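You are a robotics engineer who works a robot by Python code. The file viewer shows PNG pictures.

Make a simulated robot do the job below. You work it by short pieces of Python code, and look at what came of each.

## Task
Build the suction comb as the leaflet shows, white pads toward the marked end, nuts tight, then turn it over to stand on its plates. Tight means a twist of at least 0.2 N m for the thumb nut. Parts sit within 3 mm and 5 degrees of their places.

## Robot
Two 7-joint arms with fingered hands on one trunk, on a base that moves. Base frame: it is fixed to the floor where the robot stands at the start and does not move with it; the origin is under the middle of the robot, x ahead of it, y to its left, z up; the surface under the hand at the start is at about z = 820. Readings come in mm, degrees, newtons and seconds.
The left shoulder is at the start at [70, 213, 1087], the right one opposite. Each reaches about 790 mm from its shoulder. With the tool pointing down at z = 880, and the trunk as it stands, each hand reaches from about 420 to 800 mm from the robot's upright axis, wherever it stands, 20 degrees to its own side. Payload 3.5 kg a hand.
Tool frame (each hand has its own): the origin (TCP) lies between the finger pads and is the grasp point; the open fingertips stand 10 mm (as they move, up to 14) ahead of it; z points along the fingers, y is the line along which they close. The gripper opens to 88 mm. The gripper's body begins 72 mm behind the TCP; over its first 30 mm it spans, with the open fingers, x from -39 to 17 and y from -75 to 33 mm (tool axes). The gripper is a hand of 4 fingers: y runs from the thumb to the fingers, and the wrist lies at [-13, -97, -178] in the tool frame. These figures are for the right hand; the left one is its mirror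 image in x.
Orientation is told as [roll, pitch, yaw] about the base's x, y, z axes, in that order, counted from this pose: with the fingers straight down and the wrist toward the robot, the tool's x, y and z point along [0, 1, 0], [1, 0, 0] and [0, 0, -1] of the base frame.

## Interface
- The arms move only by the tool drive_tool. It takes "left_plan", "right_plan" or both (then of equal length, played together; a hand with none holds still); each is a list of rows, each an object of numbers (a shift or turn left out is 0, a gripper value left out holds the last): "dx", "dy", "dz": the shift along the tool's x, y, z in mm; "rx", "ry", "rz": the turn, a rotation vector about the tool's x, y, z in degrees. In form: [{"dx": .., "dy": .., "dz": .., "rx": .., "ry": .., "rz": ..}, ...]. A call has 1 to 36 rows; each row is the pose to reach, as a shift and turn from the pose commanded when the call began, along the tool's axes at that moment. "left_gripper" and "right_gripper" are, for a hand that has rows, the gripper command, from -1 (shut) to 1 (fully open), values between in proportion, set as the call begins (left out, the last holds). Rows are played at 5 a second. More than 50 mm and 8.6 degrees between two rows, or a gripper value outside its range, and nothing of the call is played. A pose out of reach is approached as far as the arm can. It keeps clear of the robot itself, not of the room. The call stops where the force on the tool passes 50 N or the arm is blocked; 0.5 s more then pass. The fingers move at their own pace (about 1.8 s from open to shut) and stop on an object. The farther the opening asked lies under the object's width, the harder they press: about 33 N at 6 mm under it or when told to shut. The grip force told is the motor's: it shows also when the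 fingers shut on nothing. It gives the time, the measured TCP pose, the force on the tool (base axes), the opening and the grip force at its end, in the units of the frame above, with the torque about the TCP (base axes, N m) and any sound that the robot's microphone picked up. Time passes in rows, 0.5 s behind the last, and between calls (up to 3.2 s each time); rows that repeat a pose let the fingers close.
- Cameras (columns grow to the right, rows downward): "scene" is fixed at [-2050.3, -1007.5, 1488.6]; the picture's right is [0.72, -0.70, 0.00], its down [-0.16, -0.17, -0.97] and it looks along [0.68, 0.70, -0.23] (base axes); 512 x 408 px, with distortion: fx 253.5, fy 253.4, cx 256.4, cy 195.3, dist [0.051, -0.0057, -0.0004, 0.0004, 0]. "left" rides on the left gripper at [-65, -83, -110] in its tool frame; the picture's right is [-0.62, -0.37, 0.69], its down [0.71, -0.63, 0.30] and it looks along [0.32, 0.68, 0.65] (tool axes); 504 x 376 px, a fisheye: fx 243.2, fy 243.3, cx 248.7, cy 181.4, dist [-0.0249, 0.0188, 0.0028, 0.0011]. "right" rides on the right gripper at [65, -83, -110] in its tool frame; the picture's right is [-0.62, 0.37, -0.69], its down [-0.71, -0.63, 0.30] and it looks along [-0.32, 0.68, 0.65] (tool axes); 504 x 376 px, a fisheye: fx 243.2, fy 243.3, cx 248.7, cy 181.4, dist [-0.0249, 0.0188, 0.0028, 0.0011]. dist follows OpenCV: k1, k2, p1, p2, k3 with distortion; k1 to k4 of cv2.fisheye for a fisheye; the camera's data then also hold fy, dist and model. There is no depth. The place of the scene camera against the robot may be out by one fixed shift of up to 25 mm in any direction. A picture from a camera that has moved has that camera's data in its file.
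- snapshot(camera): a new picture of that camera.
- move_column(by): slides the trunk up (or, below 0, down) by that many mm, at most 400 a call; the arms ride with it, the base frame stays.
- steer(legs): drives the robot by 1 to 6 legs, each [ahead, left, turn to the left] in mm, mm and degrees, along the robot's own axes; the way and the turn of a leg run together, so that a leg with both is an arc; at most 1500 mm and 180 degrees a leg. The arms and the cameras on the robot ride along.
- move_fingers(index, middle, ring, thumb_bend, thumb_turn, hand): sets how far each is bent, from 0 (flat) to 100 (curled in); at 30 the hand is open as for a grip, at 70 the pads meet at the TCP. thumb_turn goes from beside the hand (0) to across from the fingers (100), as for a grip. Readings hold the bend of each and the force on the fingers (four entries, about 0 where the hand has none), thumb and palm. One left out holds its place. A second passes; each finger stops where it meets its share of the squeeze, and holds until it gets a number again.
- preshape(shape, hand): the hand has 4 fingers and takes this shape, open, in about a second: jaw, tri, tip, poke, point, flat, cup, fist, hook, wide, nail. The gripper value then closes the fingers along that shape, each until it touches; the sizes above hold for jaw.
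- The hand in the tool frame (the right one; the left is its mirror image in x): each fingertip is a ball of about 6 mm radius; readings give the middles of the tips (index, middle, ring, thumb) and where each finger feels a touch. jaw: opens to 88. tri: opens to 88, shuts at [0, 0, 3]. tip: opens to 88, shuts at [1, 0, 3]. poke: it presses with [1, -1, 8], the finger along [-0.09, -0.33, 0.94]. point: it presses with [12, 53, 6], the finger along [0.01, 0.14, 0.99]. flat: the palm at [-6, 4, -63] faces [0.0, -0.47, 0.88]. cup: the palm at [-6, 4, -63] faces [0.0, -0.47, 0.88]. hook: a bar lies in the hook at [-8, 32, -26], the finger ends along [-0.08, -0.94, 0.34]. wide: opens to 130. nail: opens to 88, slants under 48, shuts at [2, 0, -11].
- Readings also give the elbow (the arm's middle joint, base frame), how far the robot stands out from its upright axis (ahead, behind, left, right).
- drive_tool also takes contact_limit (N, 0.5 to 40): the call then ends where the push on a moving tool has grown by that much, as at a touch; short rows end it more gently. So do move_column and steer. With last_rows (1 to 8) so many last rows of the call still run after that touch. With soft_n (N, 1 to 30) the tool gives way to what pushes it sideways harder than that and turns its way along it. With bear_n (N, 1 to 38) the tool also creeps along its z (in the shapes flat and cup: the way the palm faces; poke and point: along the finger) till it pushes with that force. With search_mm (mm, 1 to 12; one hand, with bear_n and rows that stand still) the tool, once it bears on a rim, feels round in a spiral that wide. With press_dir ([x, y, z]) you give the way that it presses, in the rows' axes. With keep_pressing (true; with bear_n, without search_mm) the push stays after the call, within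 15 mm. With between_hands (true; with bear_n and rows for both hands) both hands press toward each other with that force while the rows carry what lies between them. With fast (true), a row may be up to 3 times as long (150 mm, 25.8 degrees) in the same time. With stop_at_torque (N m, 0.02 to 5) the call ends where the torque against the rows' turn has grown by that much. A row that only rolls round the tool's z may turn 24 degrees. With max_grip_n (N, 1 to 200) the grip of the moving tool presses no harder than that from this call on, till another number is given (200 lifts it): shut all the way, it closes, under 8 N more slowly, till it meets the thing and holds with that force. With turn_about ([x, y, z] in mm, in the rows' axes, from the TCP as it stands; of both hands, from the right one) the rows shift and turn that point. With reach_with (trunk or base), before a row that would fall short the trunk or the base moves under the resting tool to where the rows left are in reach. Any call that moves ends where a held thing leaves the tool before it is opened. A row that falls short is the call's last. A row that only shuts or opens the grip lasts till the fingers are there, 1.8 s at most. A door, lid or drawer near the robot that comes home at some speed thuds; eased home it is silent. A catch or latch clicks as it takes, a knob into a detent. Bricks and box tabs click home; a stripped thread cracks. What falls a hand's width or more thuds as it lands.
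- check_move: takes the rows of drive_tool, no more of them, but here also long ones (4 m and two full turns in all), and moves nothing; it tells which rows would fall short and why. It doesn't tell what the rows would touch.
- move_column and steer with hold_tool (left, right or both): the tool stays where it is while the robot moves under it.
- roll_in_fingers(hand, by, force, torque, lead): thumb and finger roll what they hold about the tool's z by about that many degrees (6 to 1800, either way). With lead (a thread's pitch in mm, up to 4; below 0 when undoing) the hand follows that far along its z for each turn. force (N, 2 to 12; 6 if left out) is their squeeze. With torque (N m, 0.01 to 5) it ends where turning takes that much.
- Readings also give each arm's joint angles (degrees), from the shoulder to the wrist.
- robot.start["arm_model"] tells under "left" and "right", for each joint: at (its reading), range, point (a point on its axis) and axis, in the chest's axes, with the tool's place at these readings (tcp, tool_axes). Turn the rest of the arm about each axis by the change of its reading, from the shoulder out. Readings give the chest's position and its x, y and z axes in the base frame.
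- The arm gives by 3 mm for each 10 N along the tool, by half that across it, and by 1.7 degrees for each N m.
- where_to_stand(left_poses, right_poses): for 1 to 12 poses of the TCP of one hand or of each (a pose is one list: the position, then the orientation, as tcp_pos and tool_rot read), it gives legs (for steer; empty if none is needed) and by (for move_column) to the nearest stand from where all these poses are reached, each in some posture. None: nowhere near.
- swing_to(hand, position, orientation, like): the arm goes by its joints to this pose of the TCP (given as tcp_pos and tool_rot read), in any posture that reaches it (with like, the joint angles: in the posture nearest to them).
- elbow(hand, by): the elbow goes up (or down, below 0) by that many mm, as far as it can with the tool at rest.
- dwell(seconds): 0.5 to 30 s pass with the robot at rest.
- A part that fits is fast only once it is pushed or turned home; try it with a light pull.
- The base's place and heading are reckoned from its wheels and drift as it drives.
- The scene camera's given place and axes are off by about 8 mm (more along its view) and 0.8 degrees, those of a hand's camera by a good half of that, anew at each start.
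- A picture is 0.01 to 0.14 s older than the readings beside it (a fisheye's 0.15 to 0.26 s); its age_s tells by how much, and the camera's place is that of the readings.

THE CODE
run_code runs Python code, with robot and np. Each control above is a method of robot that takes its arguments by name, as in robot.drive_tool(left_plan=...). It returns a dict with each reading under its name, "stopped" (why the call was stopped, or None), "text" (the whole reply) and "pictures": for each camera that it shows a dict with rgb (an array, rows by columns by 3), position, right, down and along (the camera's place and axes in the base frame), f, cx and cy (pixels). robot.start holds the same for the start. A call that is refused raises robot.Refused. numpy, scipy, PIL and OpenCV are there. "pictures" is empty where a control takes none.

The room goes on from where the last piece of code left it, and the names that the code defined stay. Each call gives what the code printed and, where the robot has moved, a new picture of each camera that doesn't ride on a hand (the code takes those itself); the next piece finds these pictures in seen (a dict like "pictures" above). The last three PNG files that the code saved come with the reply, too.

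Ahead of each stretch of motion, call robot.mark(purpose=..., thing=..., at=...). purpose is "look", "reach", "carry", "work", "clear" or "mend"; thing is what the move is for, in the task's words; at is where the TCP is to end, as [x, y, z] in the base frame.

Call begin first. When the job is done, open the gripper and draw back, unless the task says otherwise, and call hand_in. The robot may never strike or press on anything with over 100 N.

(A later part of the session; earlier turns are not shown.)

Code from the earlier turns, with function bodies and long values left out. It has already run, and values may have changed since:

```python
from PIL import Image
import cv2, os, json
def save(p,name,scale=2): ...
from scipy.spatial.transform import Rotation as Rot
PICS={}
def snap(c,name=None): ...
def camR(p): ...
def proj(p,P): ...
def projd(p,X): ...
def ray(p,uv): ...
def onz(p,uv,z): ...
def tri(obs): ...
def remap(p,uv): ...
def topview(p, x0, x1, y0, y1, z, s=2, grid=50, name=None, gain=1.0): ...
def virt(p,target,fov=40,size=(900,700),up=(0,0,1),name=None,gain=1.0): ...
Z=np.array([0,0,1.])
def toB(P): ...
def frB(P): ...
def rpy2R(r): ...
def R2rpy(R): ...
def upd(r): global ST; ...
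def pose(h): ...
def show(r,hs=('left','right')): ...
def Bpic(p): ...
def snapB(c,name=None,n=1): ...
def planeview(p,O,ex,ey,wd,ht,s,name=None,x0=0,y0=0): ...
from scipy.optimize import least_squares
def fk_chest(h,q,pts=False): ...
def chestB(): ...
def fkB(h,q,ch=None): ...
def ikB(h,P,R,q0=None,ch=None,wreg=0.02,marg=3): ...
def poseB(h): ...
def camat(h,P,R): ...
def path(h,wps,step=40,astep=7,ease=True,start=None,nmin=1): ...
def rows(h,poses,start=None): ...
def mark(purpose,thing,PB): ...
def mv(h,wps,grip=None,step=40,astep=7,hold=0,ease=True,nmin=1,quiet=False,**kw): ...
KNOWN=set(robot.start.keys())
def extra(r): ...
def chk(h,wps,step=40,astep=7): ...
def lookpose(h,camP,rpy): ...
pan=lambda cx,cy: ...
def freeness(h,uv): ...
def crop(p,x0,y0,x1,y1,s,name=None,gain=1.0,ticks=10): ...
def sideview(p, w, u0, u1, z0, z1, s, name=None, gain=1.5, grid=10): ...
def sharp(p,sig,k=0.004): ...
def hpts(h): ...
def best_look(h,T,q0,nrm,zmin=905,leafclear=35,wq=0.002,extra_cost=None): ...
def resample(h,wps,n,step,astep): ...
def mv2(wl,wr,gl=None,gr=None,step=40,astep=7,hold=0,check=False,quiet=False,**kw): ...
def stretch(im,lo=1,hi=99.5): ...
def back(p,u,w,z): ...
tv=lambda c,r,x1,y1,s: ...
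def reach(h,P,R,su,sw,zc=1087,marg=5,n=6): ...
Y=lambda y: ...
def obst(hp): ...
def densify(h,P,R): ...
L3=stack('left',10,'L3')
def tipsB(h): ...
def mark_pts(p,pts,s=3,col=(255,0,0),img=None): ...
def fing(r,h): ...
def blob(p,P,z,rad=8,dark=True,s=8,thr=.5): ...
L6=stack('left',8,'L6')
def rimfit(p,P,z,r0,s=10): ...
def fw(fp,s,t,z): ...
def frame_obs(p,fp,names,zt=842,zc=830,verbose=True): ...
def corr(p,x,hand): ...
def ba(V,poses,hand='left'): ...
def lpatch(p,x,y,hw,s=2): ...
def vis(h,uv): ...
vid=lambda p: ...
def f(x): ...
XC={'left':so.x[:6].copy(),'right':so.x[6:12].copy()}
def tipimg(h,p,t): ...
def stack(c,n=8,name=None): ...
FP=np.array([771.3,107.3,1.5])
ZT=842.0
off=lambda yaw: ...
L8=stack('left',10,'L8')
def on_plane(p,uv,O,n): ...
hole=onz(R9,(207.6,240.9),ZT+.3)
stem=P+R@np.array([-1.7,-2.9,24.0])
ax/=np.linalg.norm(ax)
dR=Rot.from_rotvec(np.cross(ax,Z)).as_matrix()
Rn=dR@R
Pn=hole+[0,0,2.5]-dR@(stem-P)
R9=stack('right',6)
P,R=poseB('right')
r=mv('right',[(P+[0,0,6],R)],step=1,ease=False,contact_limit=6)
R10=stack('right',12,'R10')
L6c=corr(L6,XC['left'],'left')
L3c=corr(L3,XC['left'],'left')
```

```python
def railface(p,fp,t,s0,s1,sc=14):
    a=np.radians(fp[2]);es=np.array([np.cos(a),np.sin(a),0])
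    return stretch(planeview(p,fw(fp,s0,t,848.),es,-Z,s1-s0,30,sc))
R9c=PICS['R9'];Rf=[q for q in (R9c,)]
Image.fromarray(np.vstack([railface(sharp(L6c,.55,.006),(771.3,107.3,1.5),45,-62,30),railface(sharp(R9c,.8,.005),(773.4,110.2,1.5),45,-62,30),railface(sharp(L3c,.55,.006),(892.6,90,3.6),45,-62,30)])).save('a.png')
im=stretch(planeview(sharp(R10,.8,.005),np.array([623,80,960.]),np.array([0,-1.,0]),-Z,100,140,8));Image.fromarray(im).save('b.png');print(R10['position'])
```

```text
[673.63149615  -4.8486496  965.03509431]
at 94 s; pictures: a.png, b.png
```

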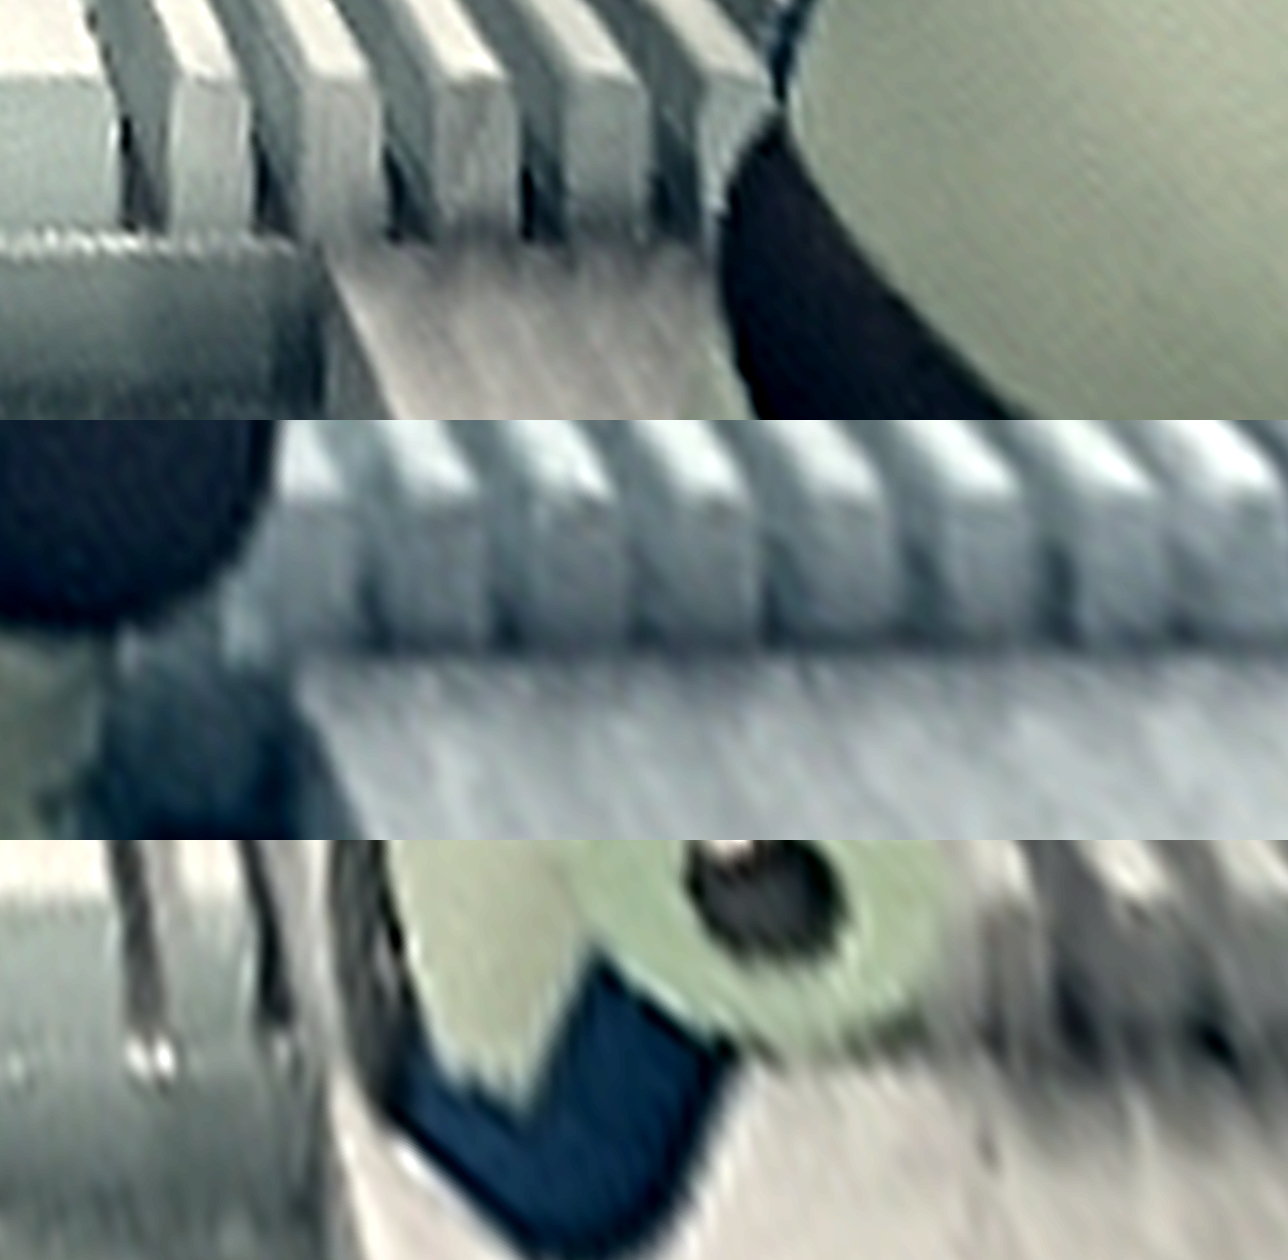

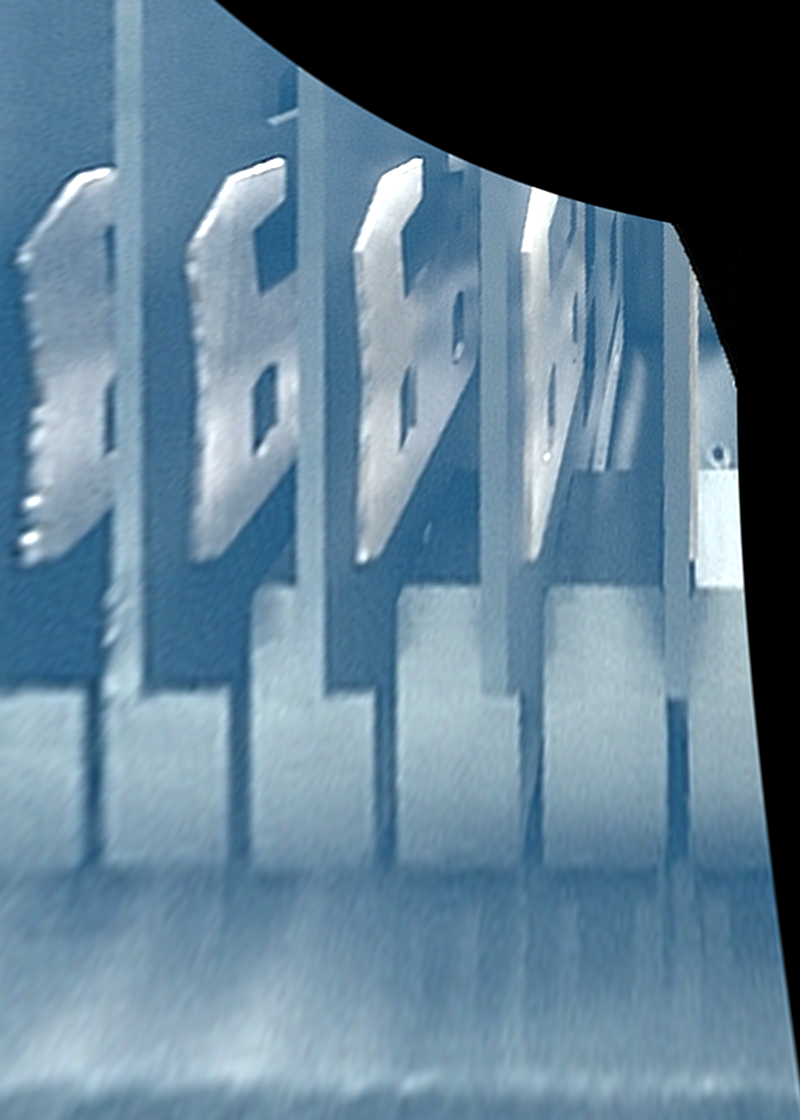

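```python
RH=rpy2R((90,0,0));LH=rpy2R((-90,0,0))
P,R=poseB('right')
wr=[(P+[3,0,40],R),((685,125,960),Y(116)),((660,160,1025),Y(104)),((575,228,1025),Y(91)),((561,236,1005),Y(90))]
wl=[((790,300,1060),rpy2R((-35,0,-40))),((735,330,1130),LH)]
mv2(wl,wr,check=True)
for w in(236,100,-6):
    print(w,[ (lambda q,e:(q.round(),round(e)))(*reach('right',(561,w,z),Y(90),196,13,1087,3)) for z in(975,1145)])
for P_,R_,h_ in(((720,-60,1125),RH,'right'),((720,90,1125),LH,'left'),((735,330,1130),LH,'left')):
    q,e=reach(h_,P_,R_,196,13,1087,3);print(q.round(),round(e),fkB(h_,q)[2][3].round())
```

```text
every row is in reach
left fingertips at the last pose, as now bent (base frame): [[849.0, 5.0, 1136.0], [849.0, 4.0, 1121.0], [852.0, 6.0, 1108.0], [758.0, 43.0, 1131.0]]
right fingertips at the last pose, as now bent (base frame): [[609.0, 14.0, 1001.0], [619.0, 6.0, 1002.0], [630.0, -3.0, 1005.0], [603.0, -7.0, 1003.0]]
236 [(array([144., -20.,  44.,  88., -15., -26., -36.]), 0), (array([155., -20.,  37.,  65., -43., -49.,  -8.]), 0)]
100 [(array([159., -20.,  16., 110., -48., -17., -40.]), 0), (array([167.,  -6.,  24.,  91., -51., -45., -20.]), 0)]
-6 [(array([159., -20.,  -7., 120., -65., -20., -54.]), 0), (array([167.,  21.,  35., 106., -13., -56., -49.]), 0)]
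[142.  10. -15. 110. -81.  17.  33.] 0 [ 462. -254. 1301.]
[114.  62.  64. 116.  -9.  -1.   8.] 0 [ 418.  479. 1143.]
[115.  79.  65.  86.  -5. -46.   7.] 0 [ 345.  516. 1112.]
at 94 s; pictures: scene
```

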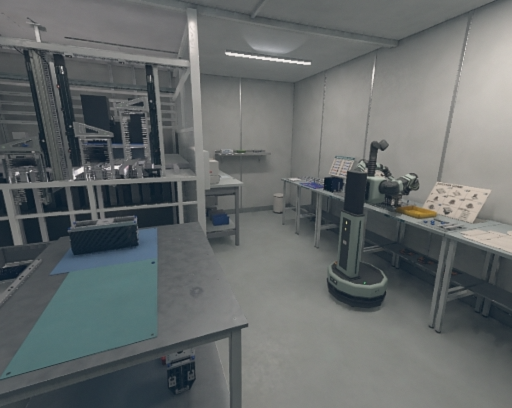

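```python
CMD={h:poseB(h) for h in('left','right')}
def cmd(h): return CMD[h][0].copy(),CMD[h][1].copy()
def blend(h,a,ar):
    P,R=CMD[h];Pm,Rm=poseB(h)
    CMD[h]=(P+a*(Pm-P),Rot.from_rotvec(ar*Rot.from_matrix(Rm@R.T).as_rotvec()).as_matrix()@R)
def resync():
    for h in CMD: CMD[h]=poseB(h)
def drive(plans,grips={},check=False,quiet=False,**kw):
    a={h+'_plan':rows(h,ps,CMD[h]) for h,ps in plans.items()}
    if check: t=robot.check_move(**a)['text'];print(t.split('\n')[0] if t.startswith('every') else t);return t.startswith('every')
    for h,g in grips.items():
        if g is not None:a[h+'_gripper']=float(g)
    r=upd(robot.drive_tool(**a,**kw))
    for h,ps in plans.items():
        Pm,Rm=poseB(h)
        if r['stopped'] or 'bear_n' in kw or 'soft_n' in kw or np.linalg.norm(Pm-ps[-1][0])>7:
            if np.degrees(Rot.from_matrix(Rm@ps[-1][1].T).magnitude())<.7 and 'bear_n' not in kw: CMD[h]=(Pm,ps[-1][1]);blend(h,1,.4)
            else: CMD[h]=(Pm,Rm)
        else:
            long_=np.linalg.norm(ps[-1][0]-CMD[h][0])>60
            CMD[h]=(np.array(ps[-1][0]),ps[-1][1]);blend(h,.6 if long_ else .25,.25)
    if not quiet: show(r,tuple(plans));extra(r)
    return r
def mv(h,wps,grip=None,step=40,astep=7,hold=0,ease=True,nmin=1,**kw):
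    ps=path(h,wps,step,astep,ease,start=CMD[h],nmin=nmin);ps+=[ps[-1]]*hold
    return drive({h:ps},{h:grip},**kw)
def mv2(wl,wr,gl=None,gr=None,step=40,astep=7,hold=0,**kw):
    ws={'left':wl,'right':wr};n=max(len(path(h,w,step,astep,start=CMD[h])) for h,w in ws.items());pl={}
    for h,w in ws.items():
        ps=path(h,w,step,astep,True,start=CMD[h],nmin=n);pl[h]=ps+[ps[-1]]*hold
    return drive(pl,{'left':gl,'right':gr},**kw)
def extra(r):
    for ln_ in r['text'].split('\n'):
        k=ln_.split(':')[0]
        if k not in KNOWN and not ln_.startswith(('at ','stopped in')) and 'joints allow' not in k and not ('mean force' in k and np.abs(r.get(k,[9])).max()<.3): print('   >',ln_)
G=lambda mm:mm/44-1
P,R=cmd('right')
mark('clear','the second fitting',P+[0,0,40])
r=mv('right',[(P,R)],grip=G(27),quiet=True)
mark('reach','the first plate',(561,236,1005))
r=mv2(wl,wr,gl=G(30),step=40);fing(r,'right')
R11=stack('right',8,'R11');save(sharp(R11,.8,.01),'a.png')
topview(sharp(R11,.8,.01),470,650,120,270,976,6,10,'b.png',1.4);
```

```text
t 100.5 stopped None
left B [ 735.   327.8 1130.4] rpyB [-89.8   0.3   0.1] F [ 0.8  0.7 -0.5] T [0.01 0.01 0.01] open 31.3 grip 0.2 q [90.6, 80.6, 96.5, 87.8, 7.6, -45.3, -0.7]
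right B [ 560.8  235.9 1005.9] rpyB [ 0.1 -0.2 89.9] F [-0.5  0.3  0. ] T [ 0.01 -0.01 -0.04] open 26.8 grip 0.0 q [137.0, -10.9, 62.1, 87.3, 9.9, -29.8, -49.5]
  tips [[4.7, 18.9, 2.6], [-9.4, 19.1, 3.0], [-22.7, 19.7, 0.6], [-0.4, -20.6, 3.2]] ff [0.0, 0.0, 0.0, 0.1, 0.0, 0.0] bend [58.0, 58.0, 58.0, 58.0, 100.0]
at 101 s; pictures: scene, a.png, b.png
```

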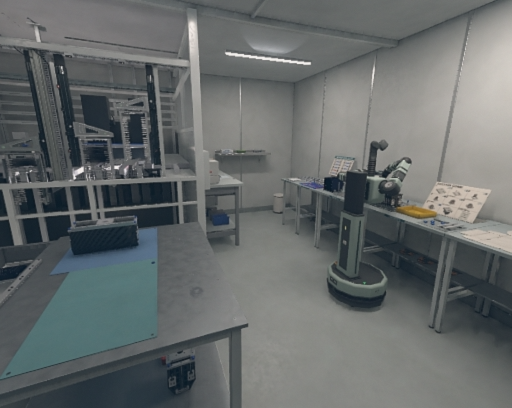

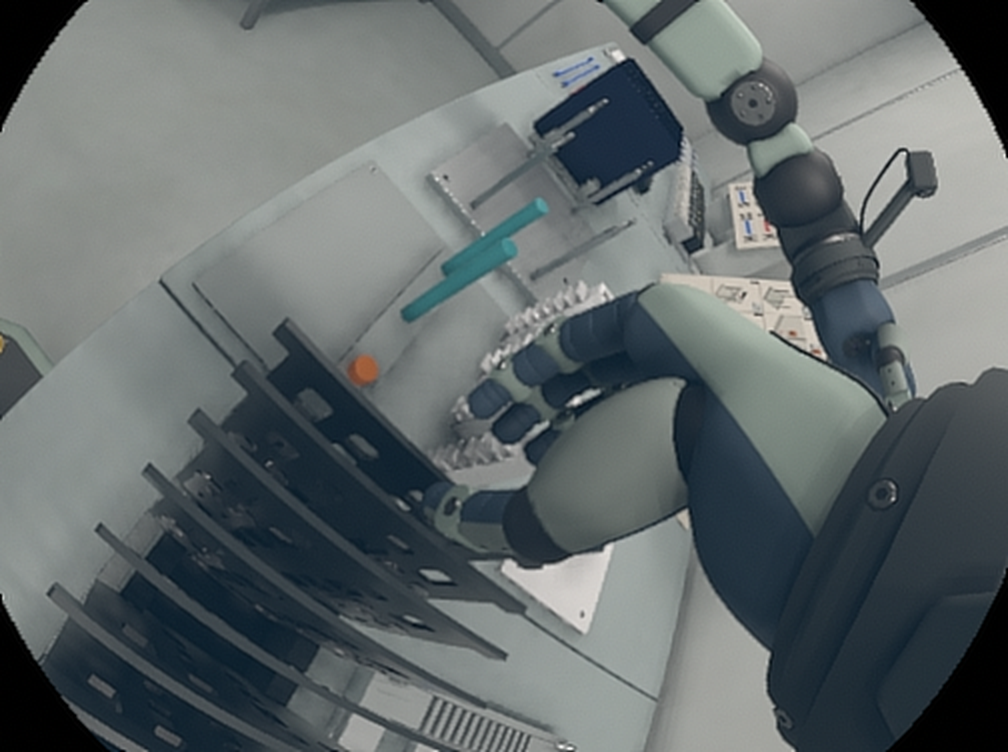

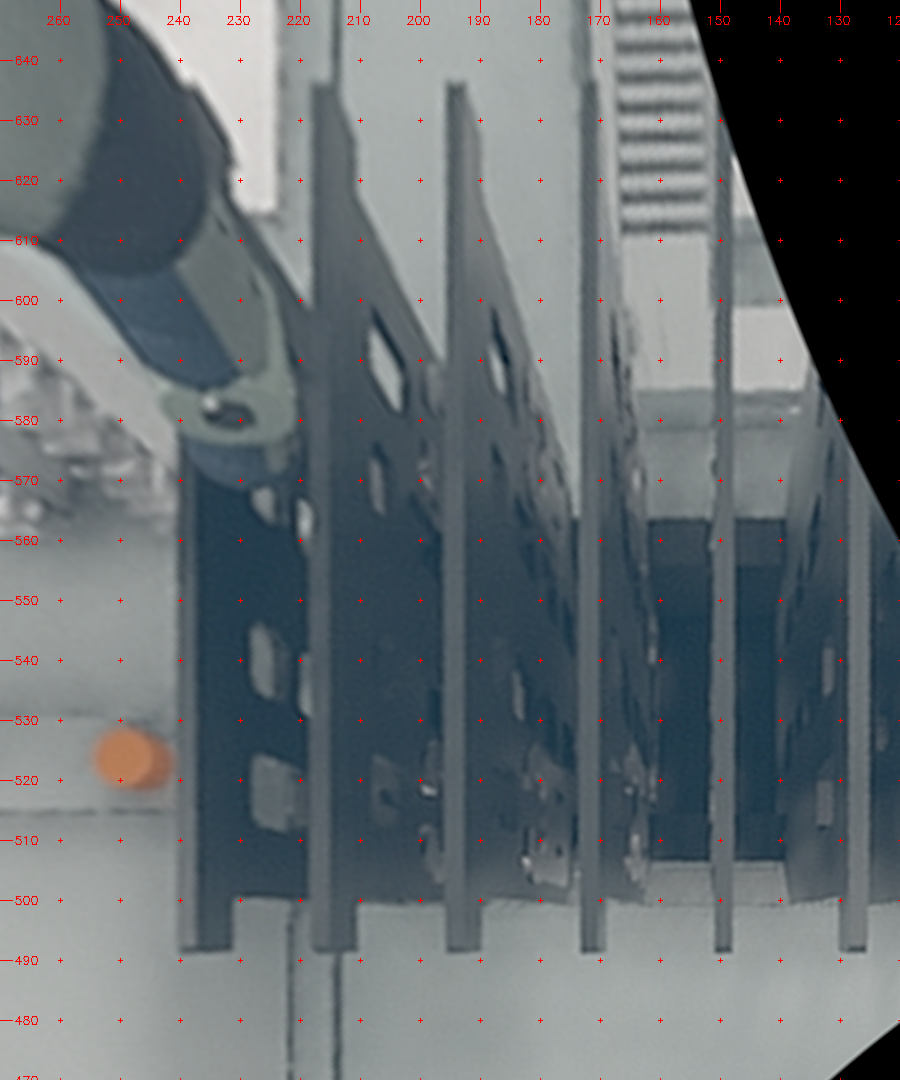

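```python
WP=lambda i:237.4-22.0*(11-i)
UP=562.8;ZP=977.5
mark('reach','the first plate',(UP-2,WP(11)+1.5,974.5))
r=mv('right',[((UP-2,WP(11)+1.5,990),Y(90))],grip=G(10),step=8,hold=1);fing(r,'right')
r=mv('right',[((UP-2,WP(11)+1.5,974.0),Y(90))],step=4,ease=False,contact_limit=3);fing(r,'right')
R12=stack('right',6);crop(sharp(R12,.8,.01),150,160,330,320,5,'a.png',1.6);
```

```text
t 101.6 stopped None
right B [560.7 239.4 989. ] rpyB [ 0.1 -0.2 89.9] F [-0.2 -0.1  0.3] T [-0.01  0.01  0.  ] open 11.4 grip 0.1 q [135.5, -12.1, 61.2, 87.5, 9.5, -27.8, -49.9]
  tips [[4.2, 9.3, 2.2], [-8.7, 11.0, 2.9], [-22.2, 10.9, 0.3], [0.6, -8.3, 0.9]] ff [0.1, 0.1, 0.0, 0.0, 0.0, 0.0] bend [68.0, 66.0, 66.0, 65.0, 100.0]
t 102.7 stopped None
right B [560.6 237.9 974.3] rpyB [ 0.1 -0.2 89.9] F [ 0.3  0.1 -0.5] T [-0.04  0.04  0.  ] open 9.6 grip 0.1 q [134.1, -12.5, 60.1, 88.4, 8.9, -25.7, -50.6]
  tips [[4.7, 10.3, 3.8], [-8.7, 11.0, 2.9], [-22.2, 10.9, 0.3], [0.0, -11.3, 2.3]] ff [0.0, 0.1, 0.1, 0.1, 0.0, 0.0] bend [65.0, 65.0, 66.0, 66.0, 100.0]
at 103 s; pictures: scene, a.png
```

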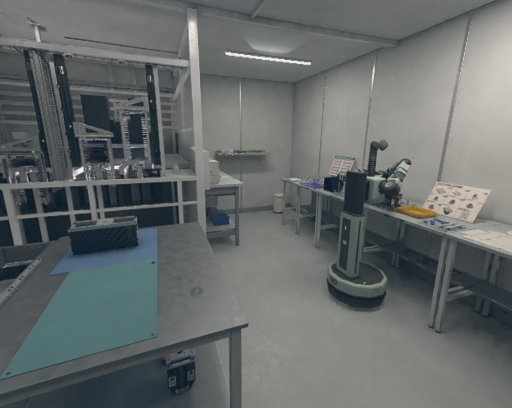

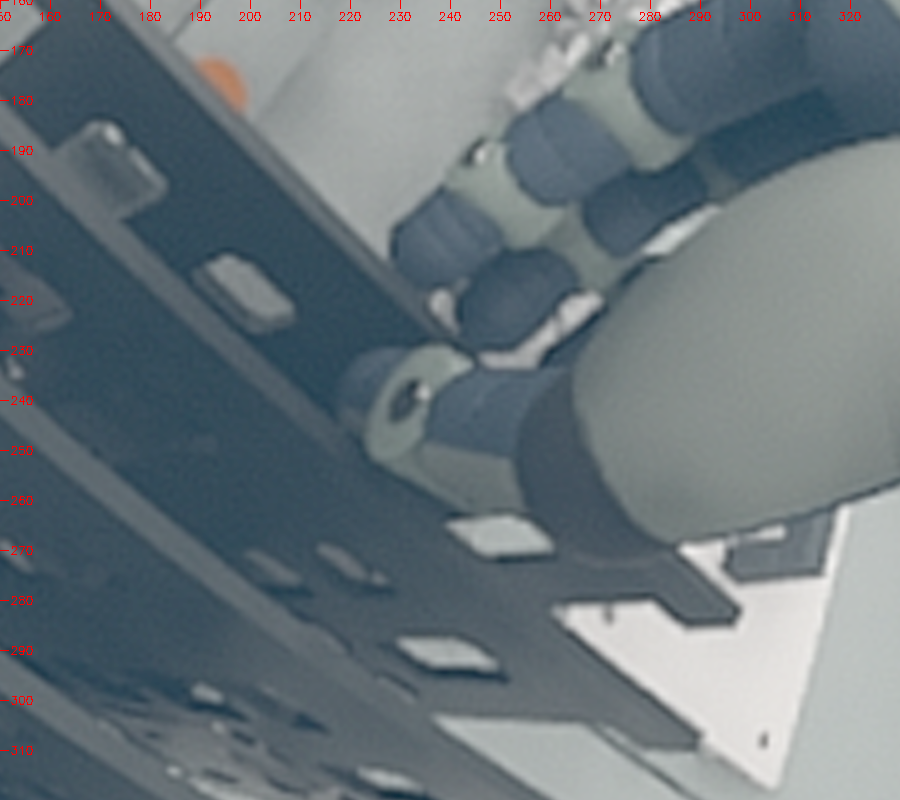

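```python
Image.fromarray(np.hstack([topview(sharp(R12,.8,.01),470,650,130,260,z,5,10,None,1.5) for z in(976,973)])).save('b.png');print(R12['position'],R11['position'])
```

```text
[ 496.92455643  154.94687962 1087.45432827] [ 496.92573912  152.57157613 1118.95482084]
at 103 s; pictures: b.png
```

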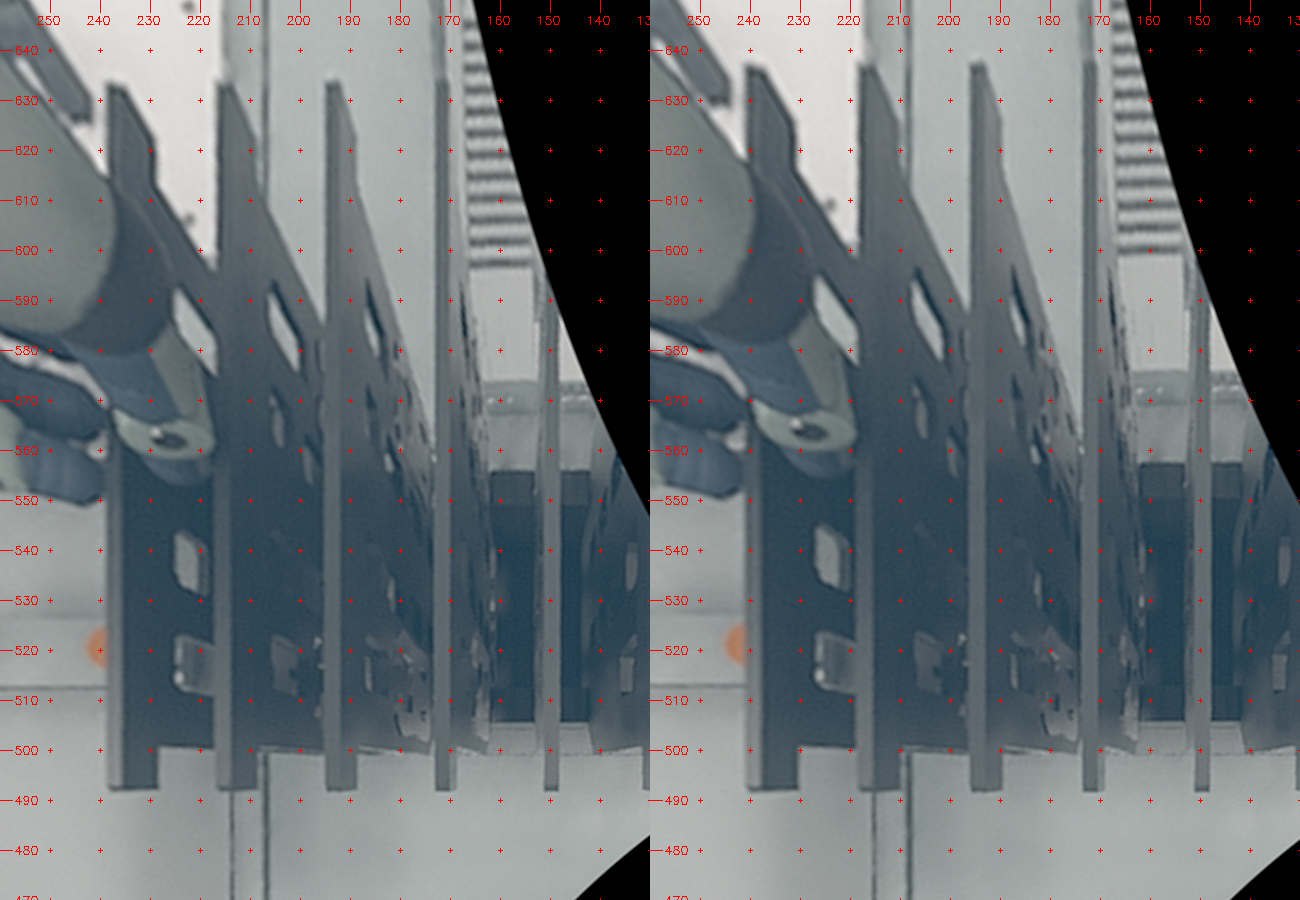

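```python
P,R=cmd('right')
r=mv('right',[(P+[0,0,-3.5],R)],step=2,ease=False,contact_limit=2.5);fing(r,'right')
P,R=cmd('right')
r=mv('right',[(P+[0,-.8,0],R)],grip=-1,hold=2,max_grip_n=16);fing(r,'right')
R13=stack('right',6);crop(sharp(R13,.8,.01),150,160,330,320,5,'a.png',1.6);
```

```text
t 103.4 stopped None
right B [561.5 239.1 973. ] rpyB [ 0.1 -0.2 89.8] F [-0.7  0.  -0.8] T [ 0.01 -0.01 -0.01] open 9.6 grip 0.0 q [133.9, -12.7, 59.9, 88.6, 8.8, -25.2, -50.6]
  tips [[4.7, 10.3, 3.8], [-8.7, 11.0, 2.9], [-22.2, 10.9, 0.3], [0.0, -11.3, 2.3]] ff [0.1, 0.0, 0.1, 0.1, 0.1, 0.0] bend [65.0, 66.0, 66.0, 66.0, 100.0]
t 104.7 stopped None
right B [562.3 237.9 969.3] rpyB [ 0.1 -0.2 90. ] F [-0.6  0.4  0.1] T [0.03 0.   0.05] open 0.0 grip 16.2 q [133.8, -12.6, 59.8, 88.7, 8.7, -25.2, -50.8]
   > right_mean force: [0.03, 0.27, 0.85]
   > right_touch: [[5.0, 0.3, 4.2], [-9.3, -0.2, 2.1], [-22.9, 0.5, 0.9], [0.3, -3.0, 1.8]]
  tips [[4.9, 3.0, 4.4], [-8.3, 4.2, 1.6], [-23.6, 4.0, 0.9], [-0.1, -6.7, 2.2]] ff [9.2, 2.8, 3.2, 0.1, 14.7, 0.1] bend [70.0, 71.0, 71.0, 69.0, 100.0]
at 105 s; pictures: scene, a.png
```

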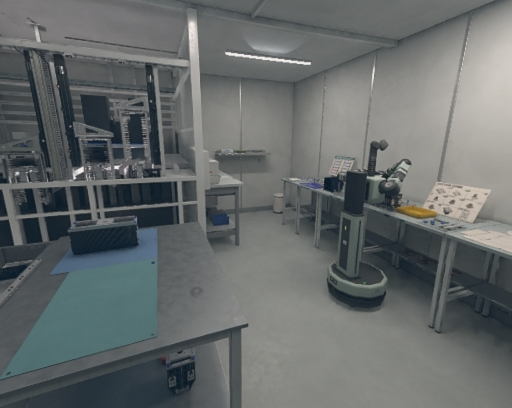

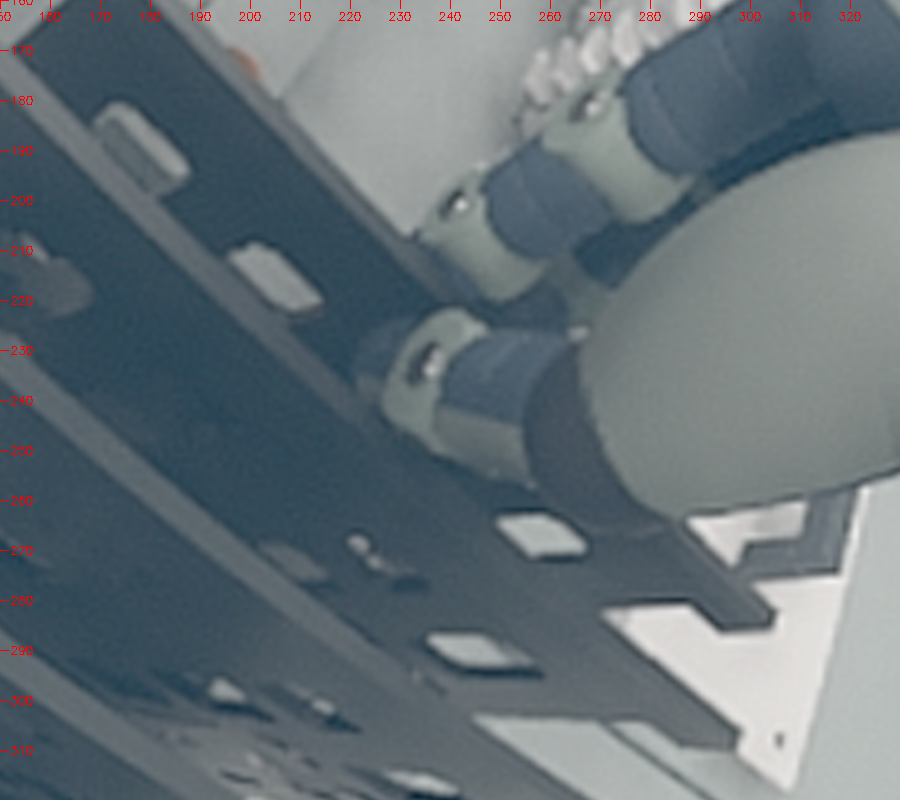

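```python
P,R=cmd('right')
mark('carry','the first plate',(720,-60,1125))
r=mv('right',[(P+[0,0,50],R)],step=10,ease=False,contact_limit=8);fing(r,'right')
assert r['stopped'] is None
r=mv('right',[(P+[0,10,100],R),(P+[5,10,175],R)],step=35,hold=2);fing(r,'right')
R14=stack('right',10,'R14');L10=stack('left',8)
save(sharp(R14,.8,.01),'a.png');save(L10,'b.png')
```

```text
t 107.2 stopped None
right B [ 561.2  237.1 1020.5] rpyB [ 0.1 -0.2 89.8] F [ 0.2 -0.  -0.5] T [0.02 0.03 0.04] open 0.0 grip 15.7 q [138.5, -10.8, 62.5, 86.1, 9.5, -32.0, -48.4]
   > right_touch: [[5.5, 1.0, 4.1], [-8.6, -0.2, 2.1], [-21.7, -0.7, 0.2], [0.1, -2.4, 2.9]]
  tips [[5.3, 4.5, 3.6], [-9.8, 4.5, 2.2], [-23.8, 2.3, 0.3], [0.1, -5.9, 2.2]] ff [9.9, 2.4, 1.9, 0.0, 14.1, 0.0] bend [70.0, 71.0, 71.0, 69.0, 100.0]
t 109.1 stopped None
right B [ 565.5  249.  1144.4] rpyB [ 0.1 -0.2 89.9] F [-0.2 -0.2 -1.6] T [ 0.01 -0.01  0.01] open 0.0 grip 16.1 q [145.9, -12.9, 66.2, 66.8, 10.6, -53.4, -44.3]
   > left_mean force: [-0.15, -0.08, 0.32]
   > right_mean force: [0.28, 0.09, -0.5]
   > right_touch: [[5.6, 0.8, 4.1], [-9.5, 0.1, 1.7], [-22.2, -1.4, -0.4], [0.5, -2.1, 1.3]]
  tips [[5.3, 4.5, 3.6], [-9.8, 4.5, 2.2], [-23.8, 2.3, 0.3], [0.1, -5.9, 2.2]] ff [9.9, 2.4, 1.9, 0.0, 14.2, 0.1] bend [70.0, 71.0, 71.0, 69.0, 100.0]
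at 109 s; pictures: scene, a.png, b.png
```

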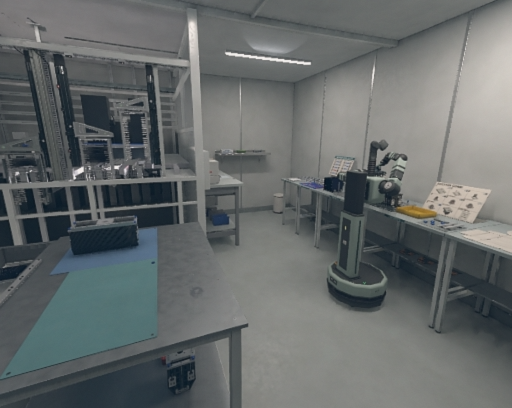

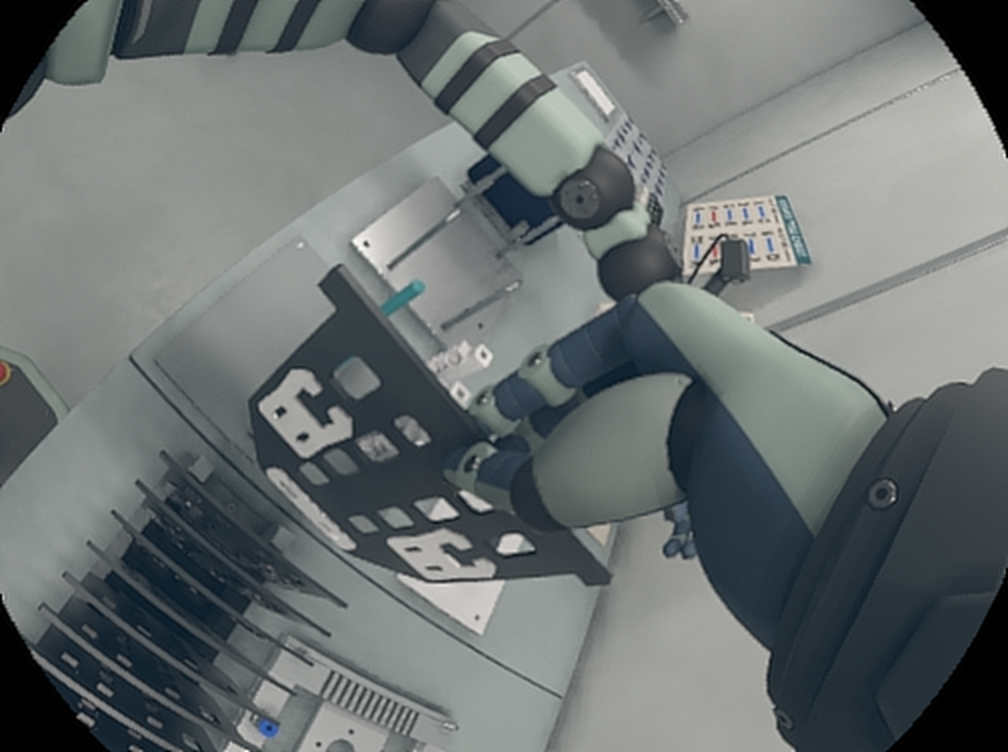

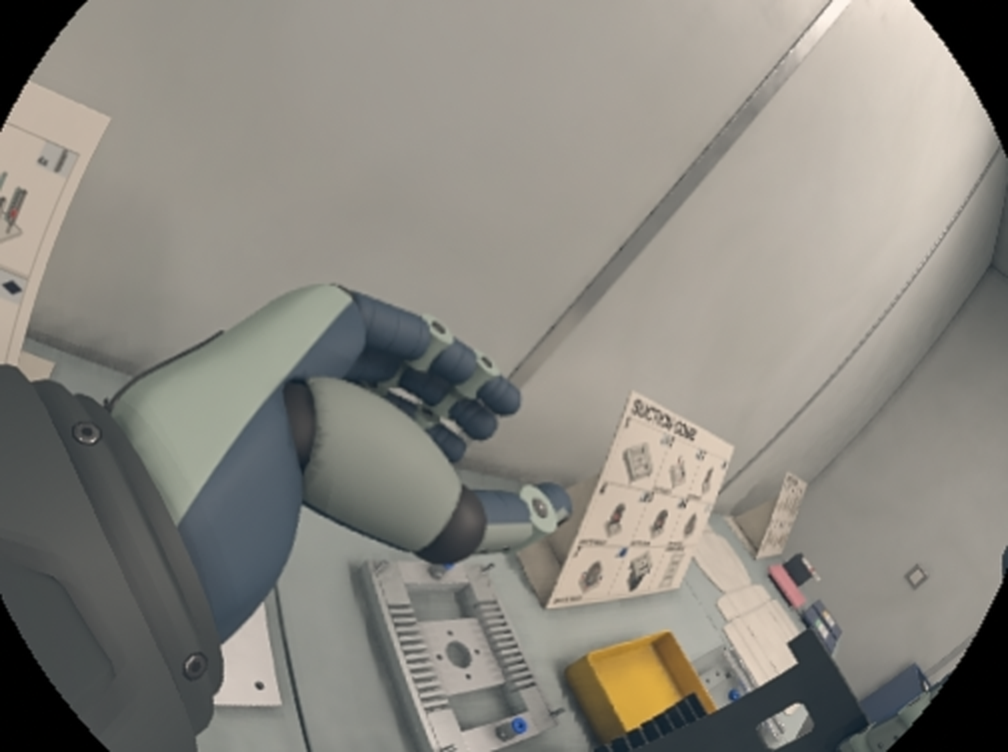

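```python
# plate frame: x across, y normal (pad face at y=0, back at y=3), z from the ear edge toward the tip
h2=lambda x,y:(x/2-.25,y/2-.25)
obs=np.array([h2(*x) for x in((333,270),(319,287),(337,312),(249,403),(263,468),(352,556),(435,582),(577,573),(586,586),(611,581))])
def outline(a,b,e,c,t,Hh): return np.array([(a,0,0),(a,0,e),(b,0,e),(b,0,c),(t,0,Hh),(-t,0,Hh),(-b,0,c),(-b,0,e),(-a,0,e),(-a,0,0)],float)
P,R=R14['tcp']
def pp(x,P,R): return P+R@x[:3],R@Rot.from_rotvec(np.radians(x[3:6])).as_matrix()
def f(x):
    O,M=pp(x,P,R);return np.r_[(proj(R14,outline(71,*x[6:])@M.T+O)-obs).ravel(),(x[10]-150)*.3]
so=least_squares(f,[0,-2,-5,0,0,0,62,12,105,30,150]);print(so.x.round(1),so.fun.round(1))
O,M=pp(so.x,P,R)
def plateview(p,O,M,s=6,y=0,name=None,gain=1.3):
    im=planeview(p,O+M@np.array([80,y,-10]),-M[:,0],M[:,2],160,170,s);im=np.ascontiguousarray(np.clip(255*(im/255.)**(1/gain),0,255).astype(np.uint8))
    for x in range(-70,80,10):
        c=int((80-x)*s);cv2.putText(im,str(x),(c-10,14),0,.38,(255,0,0),1)
        for z in range(0,160,10): cv2.drawMarker(im,(c,int((z+10)*s)),(255,0,0),cv2.MARKER_CROSS,3,1)
    for z in range(0,160,10): cv2.putText(im,str(z),(2,int((z+10)*s)+4),0,.38,(255,0,0),1)
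    if name: Image.fromarray(im).save(name)
    return im
plateview(sharp(R14,.8,.006),O,M,7,name='a.png');
```

```text
[ -0.7  -2.9  -7.4   2.7  -2.4   5.2  62.2  10.6 100.4  34.7 148.2] [ 0.3  0.3 -0.5  0.8 -0.3 -0.5  1.1 -0.4 -0.4 -0.2 -0.3 -0.4 -0.8  1.  -0.5 -0.3  1.2 -0.7  0.2  0.4 -0.5]
at 109 s; pictures: a.png
```

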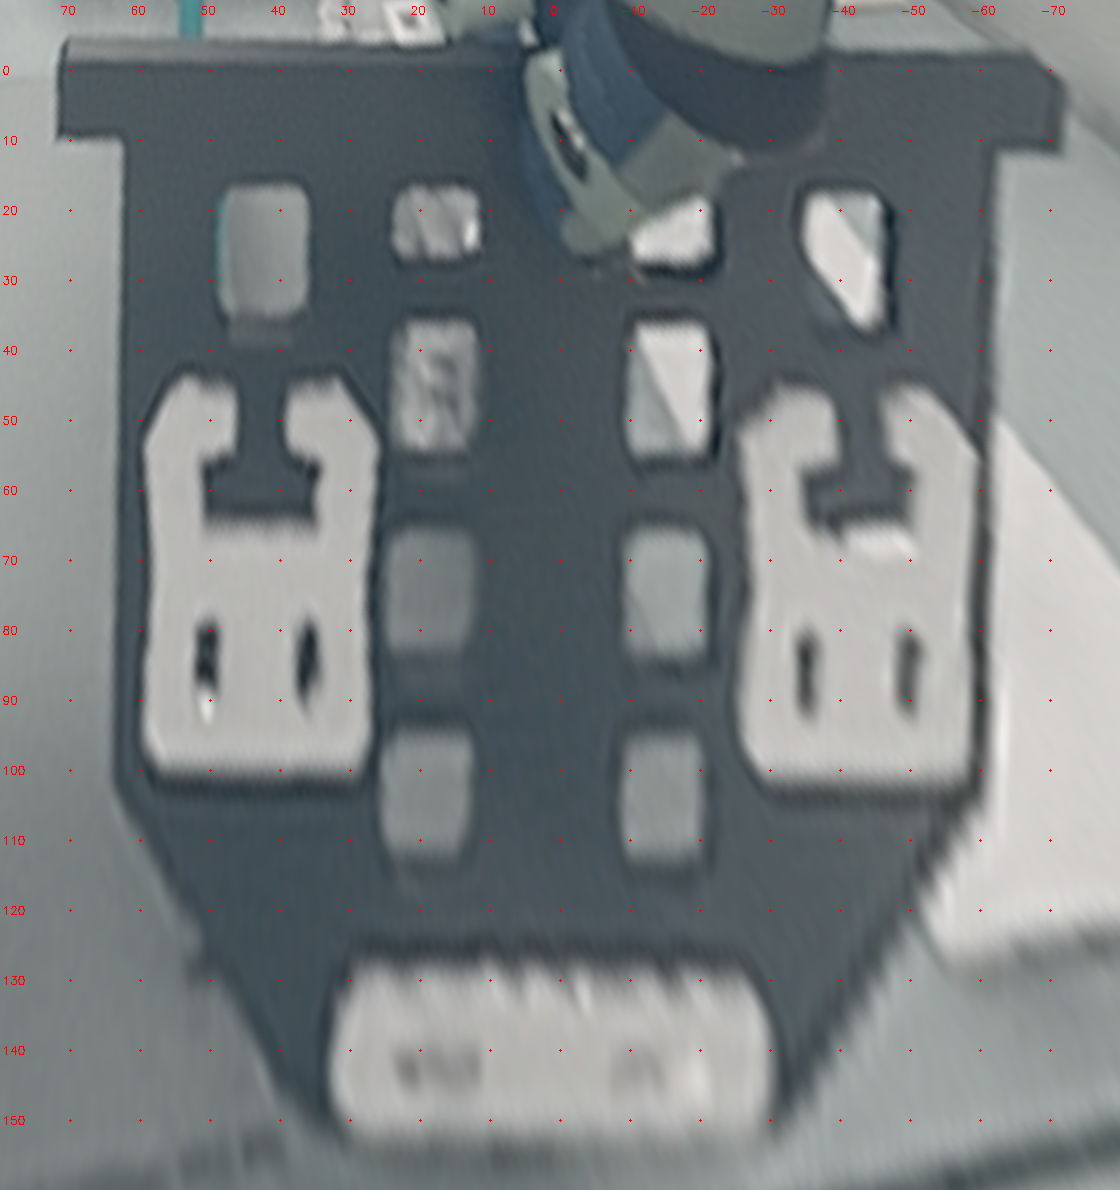

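```python
PLPTS=np.array([(x,0,z) for x,z in((71,0),(-71,0),(62,50),(-62,50),(62,103),(-62,103),(31,152),(-31,152),(0,152),(46,128),(-46,128))],float)
SPH=np.array([(0,0,0,14),(-10,25,-15,22),(-10,30,-45,28),(0,-25,-30,16),(-10,-20,-85,42),(-12,-60,-125,42),(-13,-97,-178,48),(70,-93,-120,26),(35,-75,-120,16)],float)
def sph(h,P,R):
    c=SPH[:,:3]*([-1,1,1] if h=='left' else [1,1,1]);return c@R.T+P,SPH[:,3]
def clear2(wl,wr,hold='right',step=40,astep=7,sl=None,sr=None):
    sl=sl or CMD['left'];sr=sr or CMD['right']
    n=max(len(path('left',wl,step,astep,start=sl)),len(path('right',wr,step,astep,start=sr)));out=[]
    for (Pl,Rl),(Pr,Rr) in zip(path('left',wl,step,astep,True,sl,n),path('right',wr,step,astep,True,sr,n)):
        a,ra=sph('left',Pl,Rl);b,rb=sph('right',Pr,Rr)
        hh=(np.linalg.norm(a[:,None]-b[None],axis=2)-ra[:,None]-rb[None]).min()
        if hold=='right': pl=(PLPTS-[0,0,5])@Rr.T+Pr;o,ro=a,ra
        elif hold=='left': pl=(PLPTS*[1,1,-1]+[0,0,150])@Rl.T+Pl;o,ro=b,rb
        else: pl=Pl[None];o,ro=b,rb
        out.append((round(hh),round((np.linalg.norm(pl[:,None]-o[None],axis=2)-ro[None]).min()),round(pl[:,2].min())))
    return np.array(out).T
HO=np.array([720,-60,1125.])
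P,R=cmd('right')
from scipy.spatial.transform import Slerp
def sl2(R0,R1,t): return Slerp([0,1],Rot.from_matrix(np.array([R0,R1])))(t).as_matrix()
wr=[((P+HO)/2*[1,1,0]+[0,0,1150],sl2(R,RH,.42)),(HO,RH)]
wl=[((730,290,1128),LH),(HO+[0,195,0],LH)]
print(clear2(wl,wr));mv2(wl,wr,check=True)
```

```text
[[ 120  117  117  114  114  116  120  126  128  132  136  141  146  151  156  160  163  166  167]
 [ 115  117  123  130  136  141  145  147  141  126  110   95   80   67   55   43   35   33   34]
 [ 997  997  998 1001 1005 1009 1015 1022 1027 1033 1039 1043 1045 1048 1051 1055 1057 1055 1054]]
every row is in reach
at 109 s; pictures: scene
```

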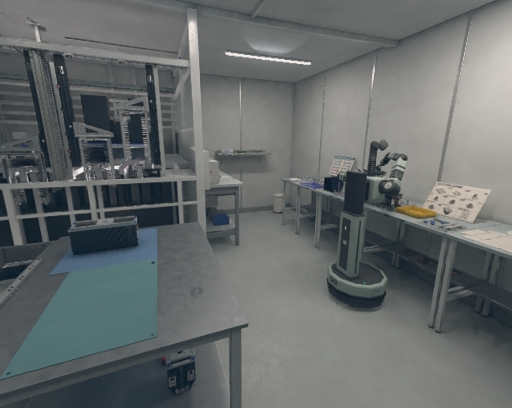

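```python
mark('carry','the first plate',HO)
r=mv2(wl,wr,hold=1);fing(r,'right')
R15=stack('right',12,'R15');L11=stack('left',12,'L11')
save(sharp(R15,.8,.01),'a.png');save(sharp(L11,.5,.01),'b.png')
```

```text
t 114.0 stopped None
left B [ 719.3  134.5 1125.5] rpyB [-90.   -0.1   0.2] F [ 0.3  0.7 -0.2] T [ 0.01 -0.03  0.02] open 31.3 grip 0.0 q [88.0, 70.5, 98.7, 114.4, 6.0, -8.8, 2.0]
right B [ 719.2  -59.6 1125.3] rpyB [89.7 -0.3 -0.1] F [0.4 0.3 0.3] T [-0.04 -0.02 -0.03] open 0.0 grip 15.7 q [108.6, 62.5, 72.1, 115.6, -5.0, -1.1, 6.5]
   > right_touch: [[3.8, 2.0, 3.3], [-8.2, 0.1, 1.9], [-21.9, -1.5, -0.7], [-0.8, -1.5, 1.5]]
  tips [[2.5, 4.8, 3.9], [-8.5, 4.2, 2.4], [-22.7, 2.2, -0.7], [-0.2, -4.6, 1.8]] ff [10.0, 3.5, 1.2, 0.1, 14.7, 0.0] bend [68.0, 71.0, 71.0, 70.0, 100.0]
at 114 s; pictures: scene, a.png, b.png
```

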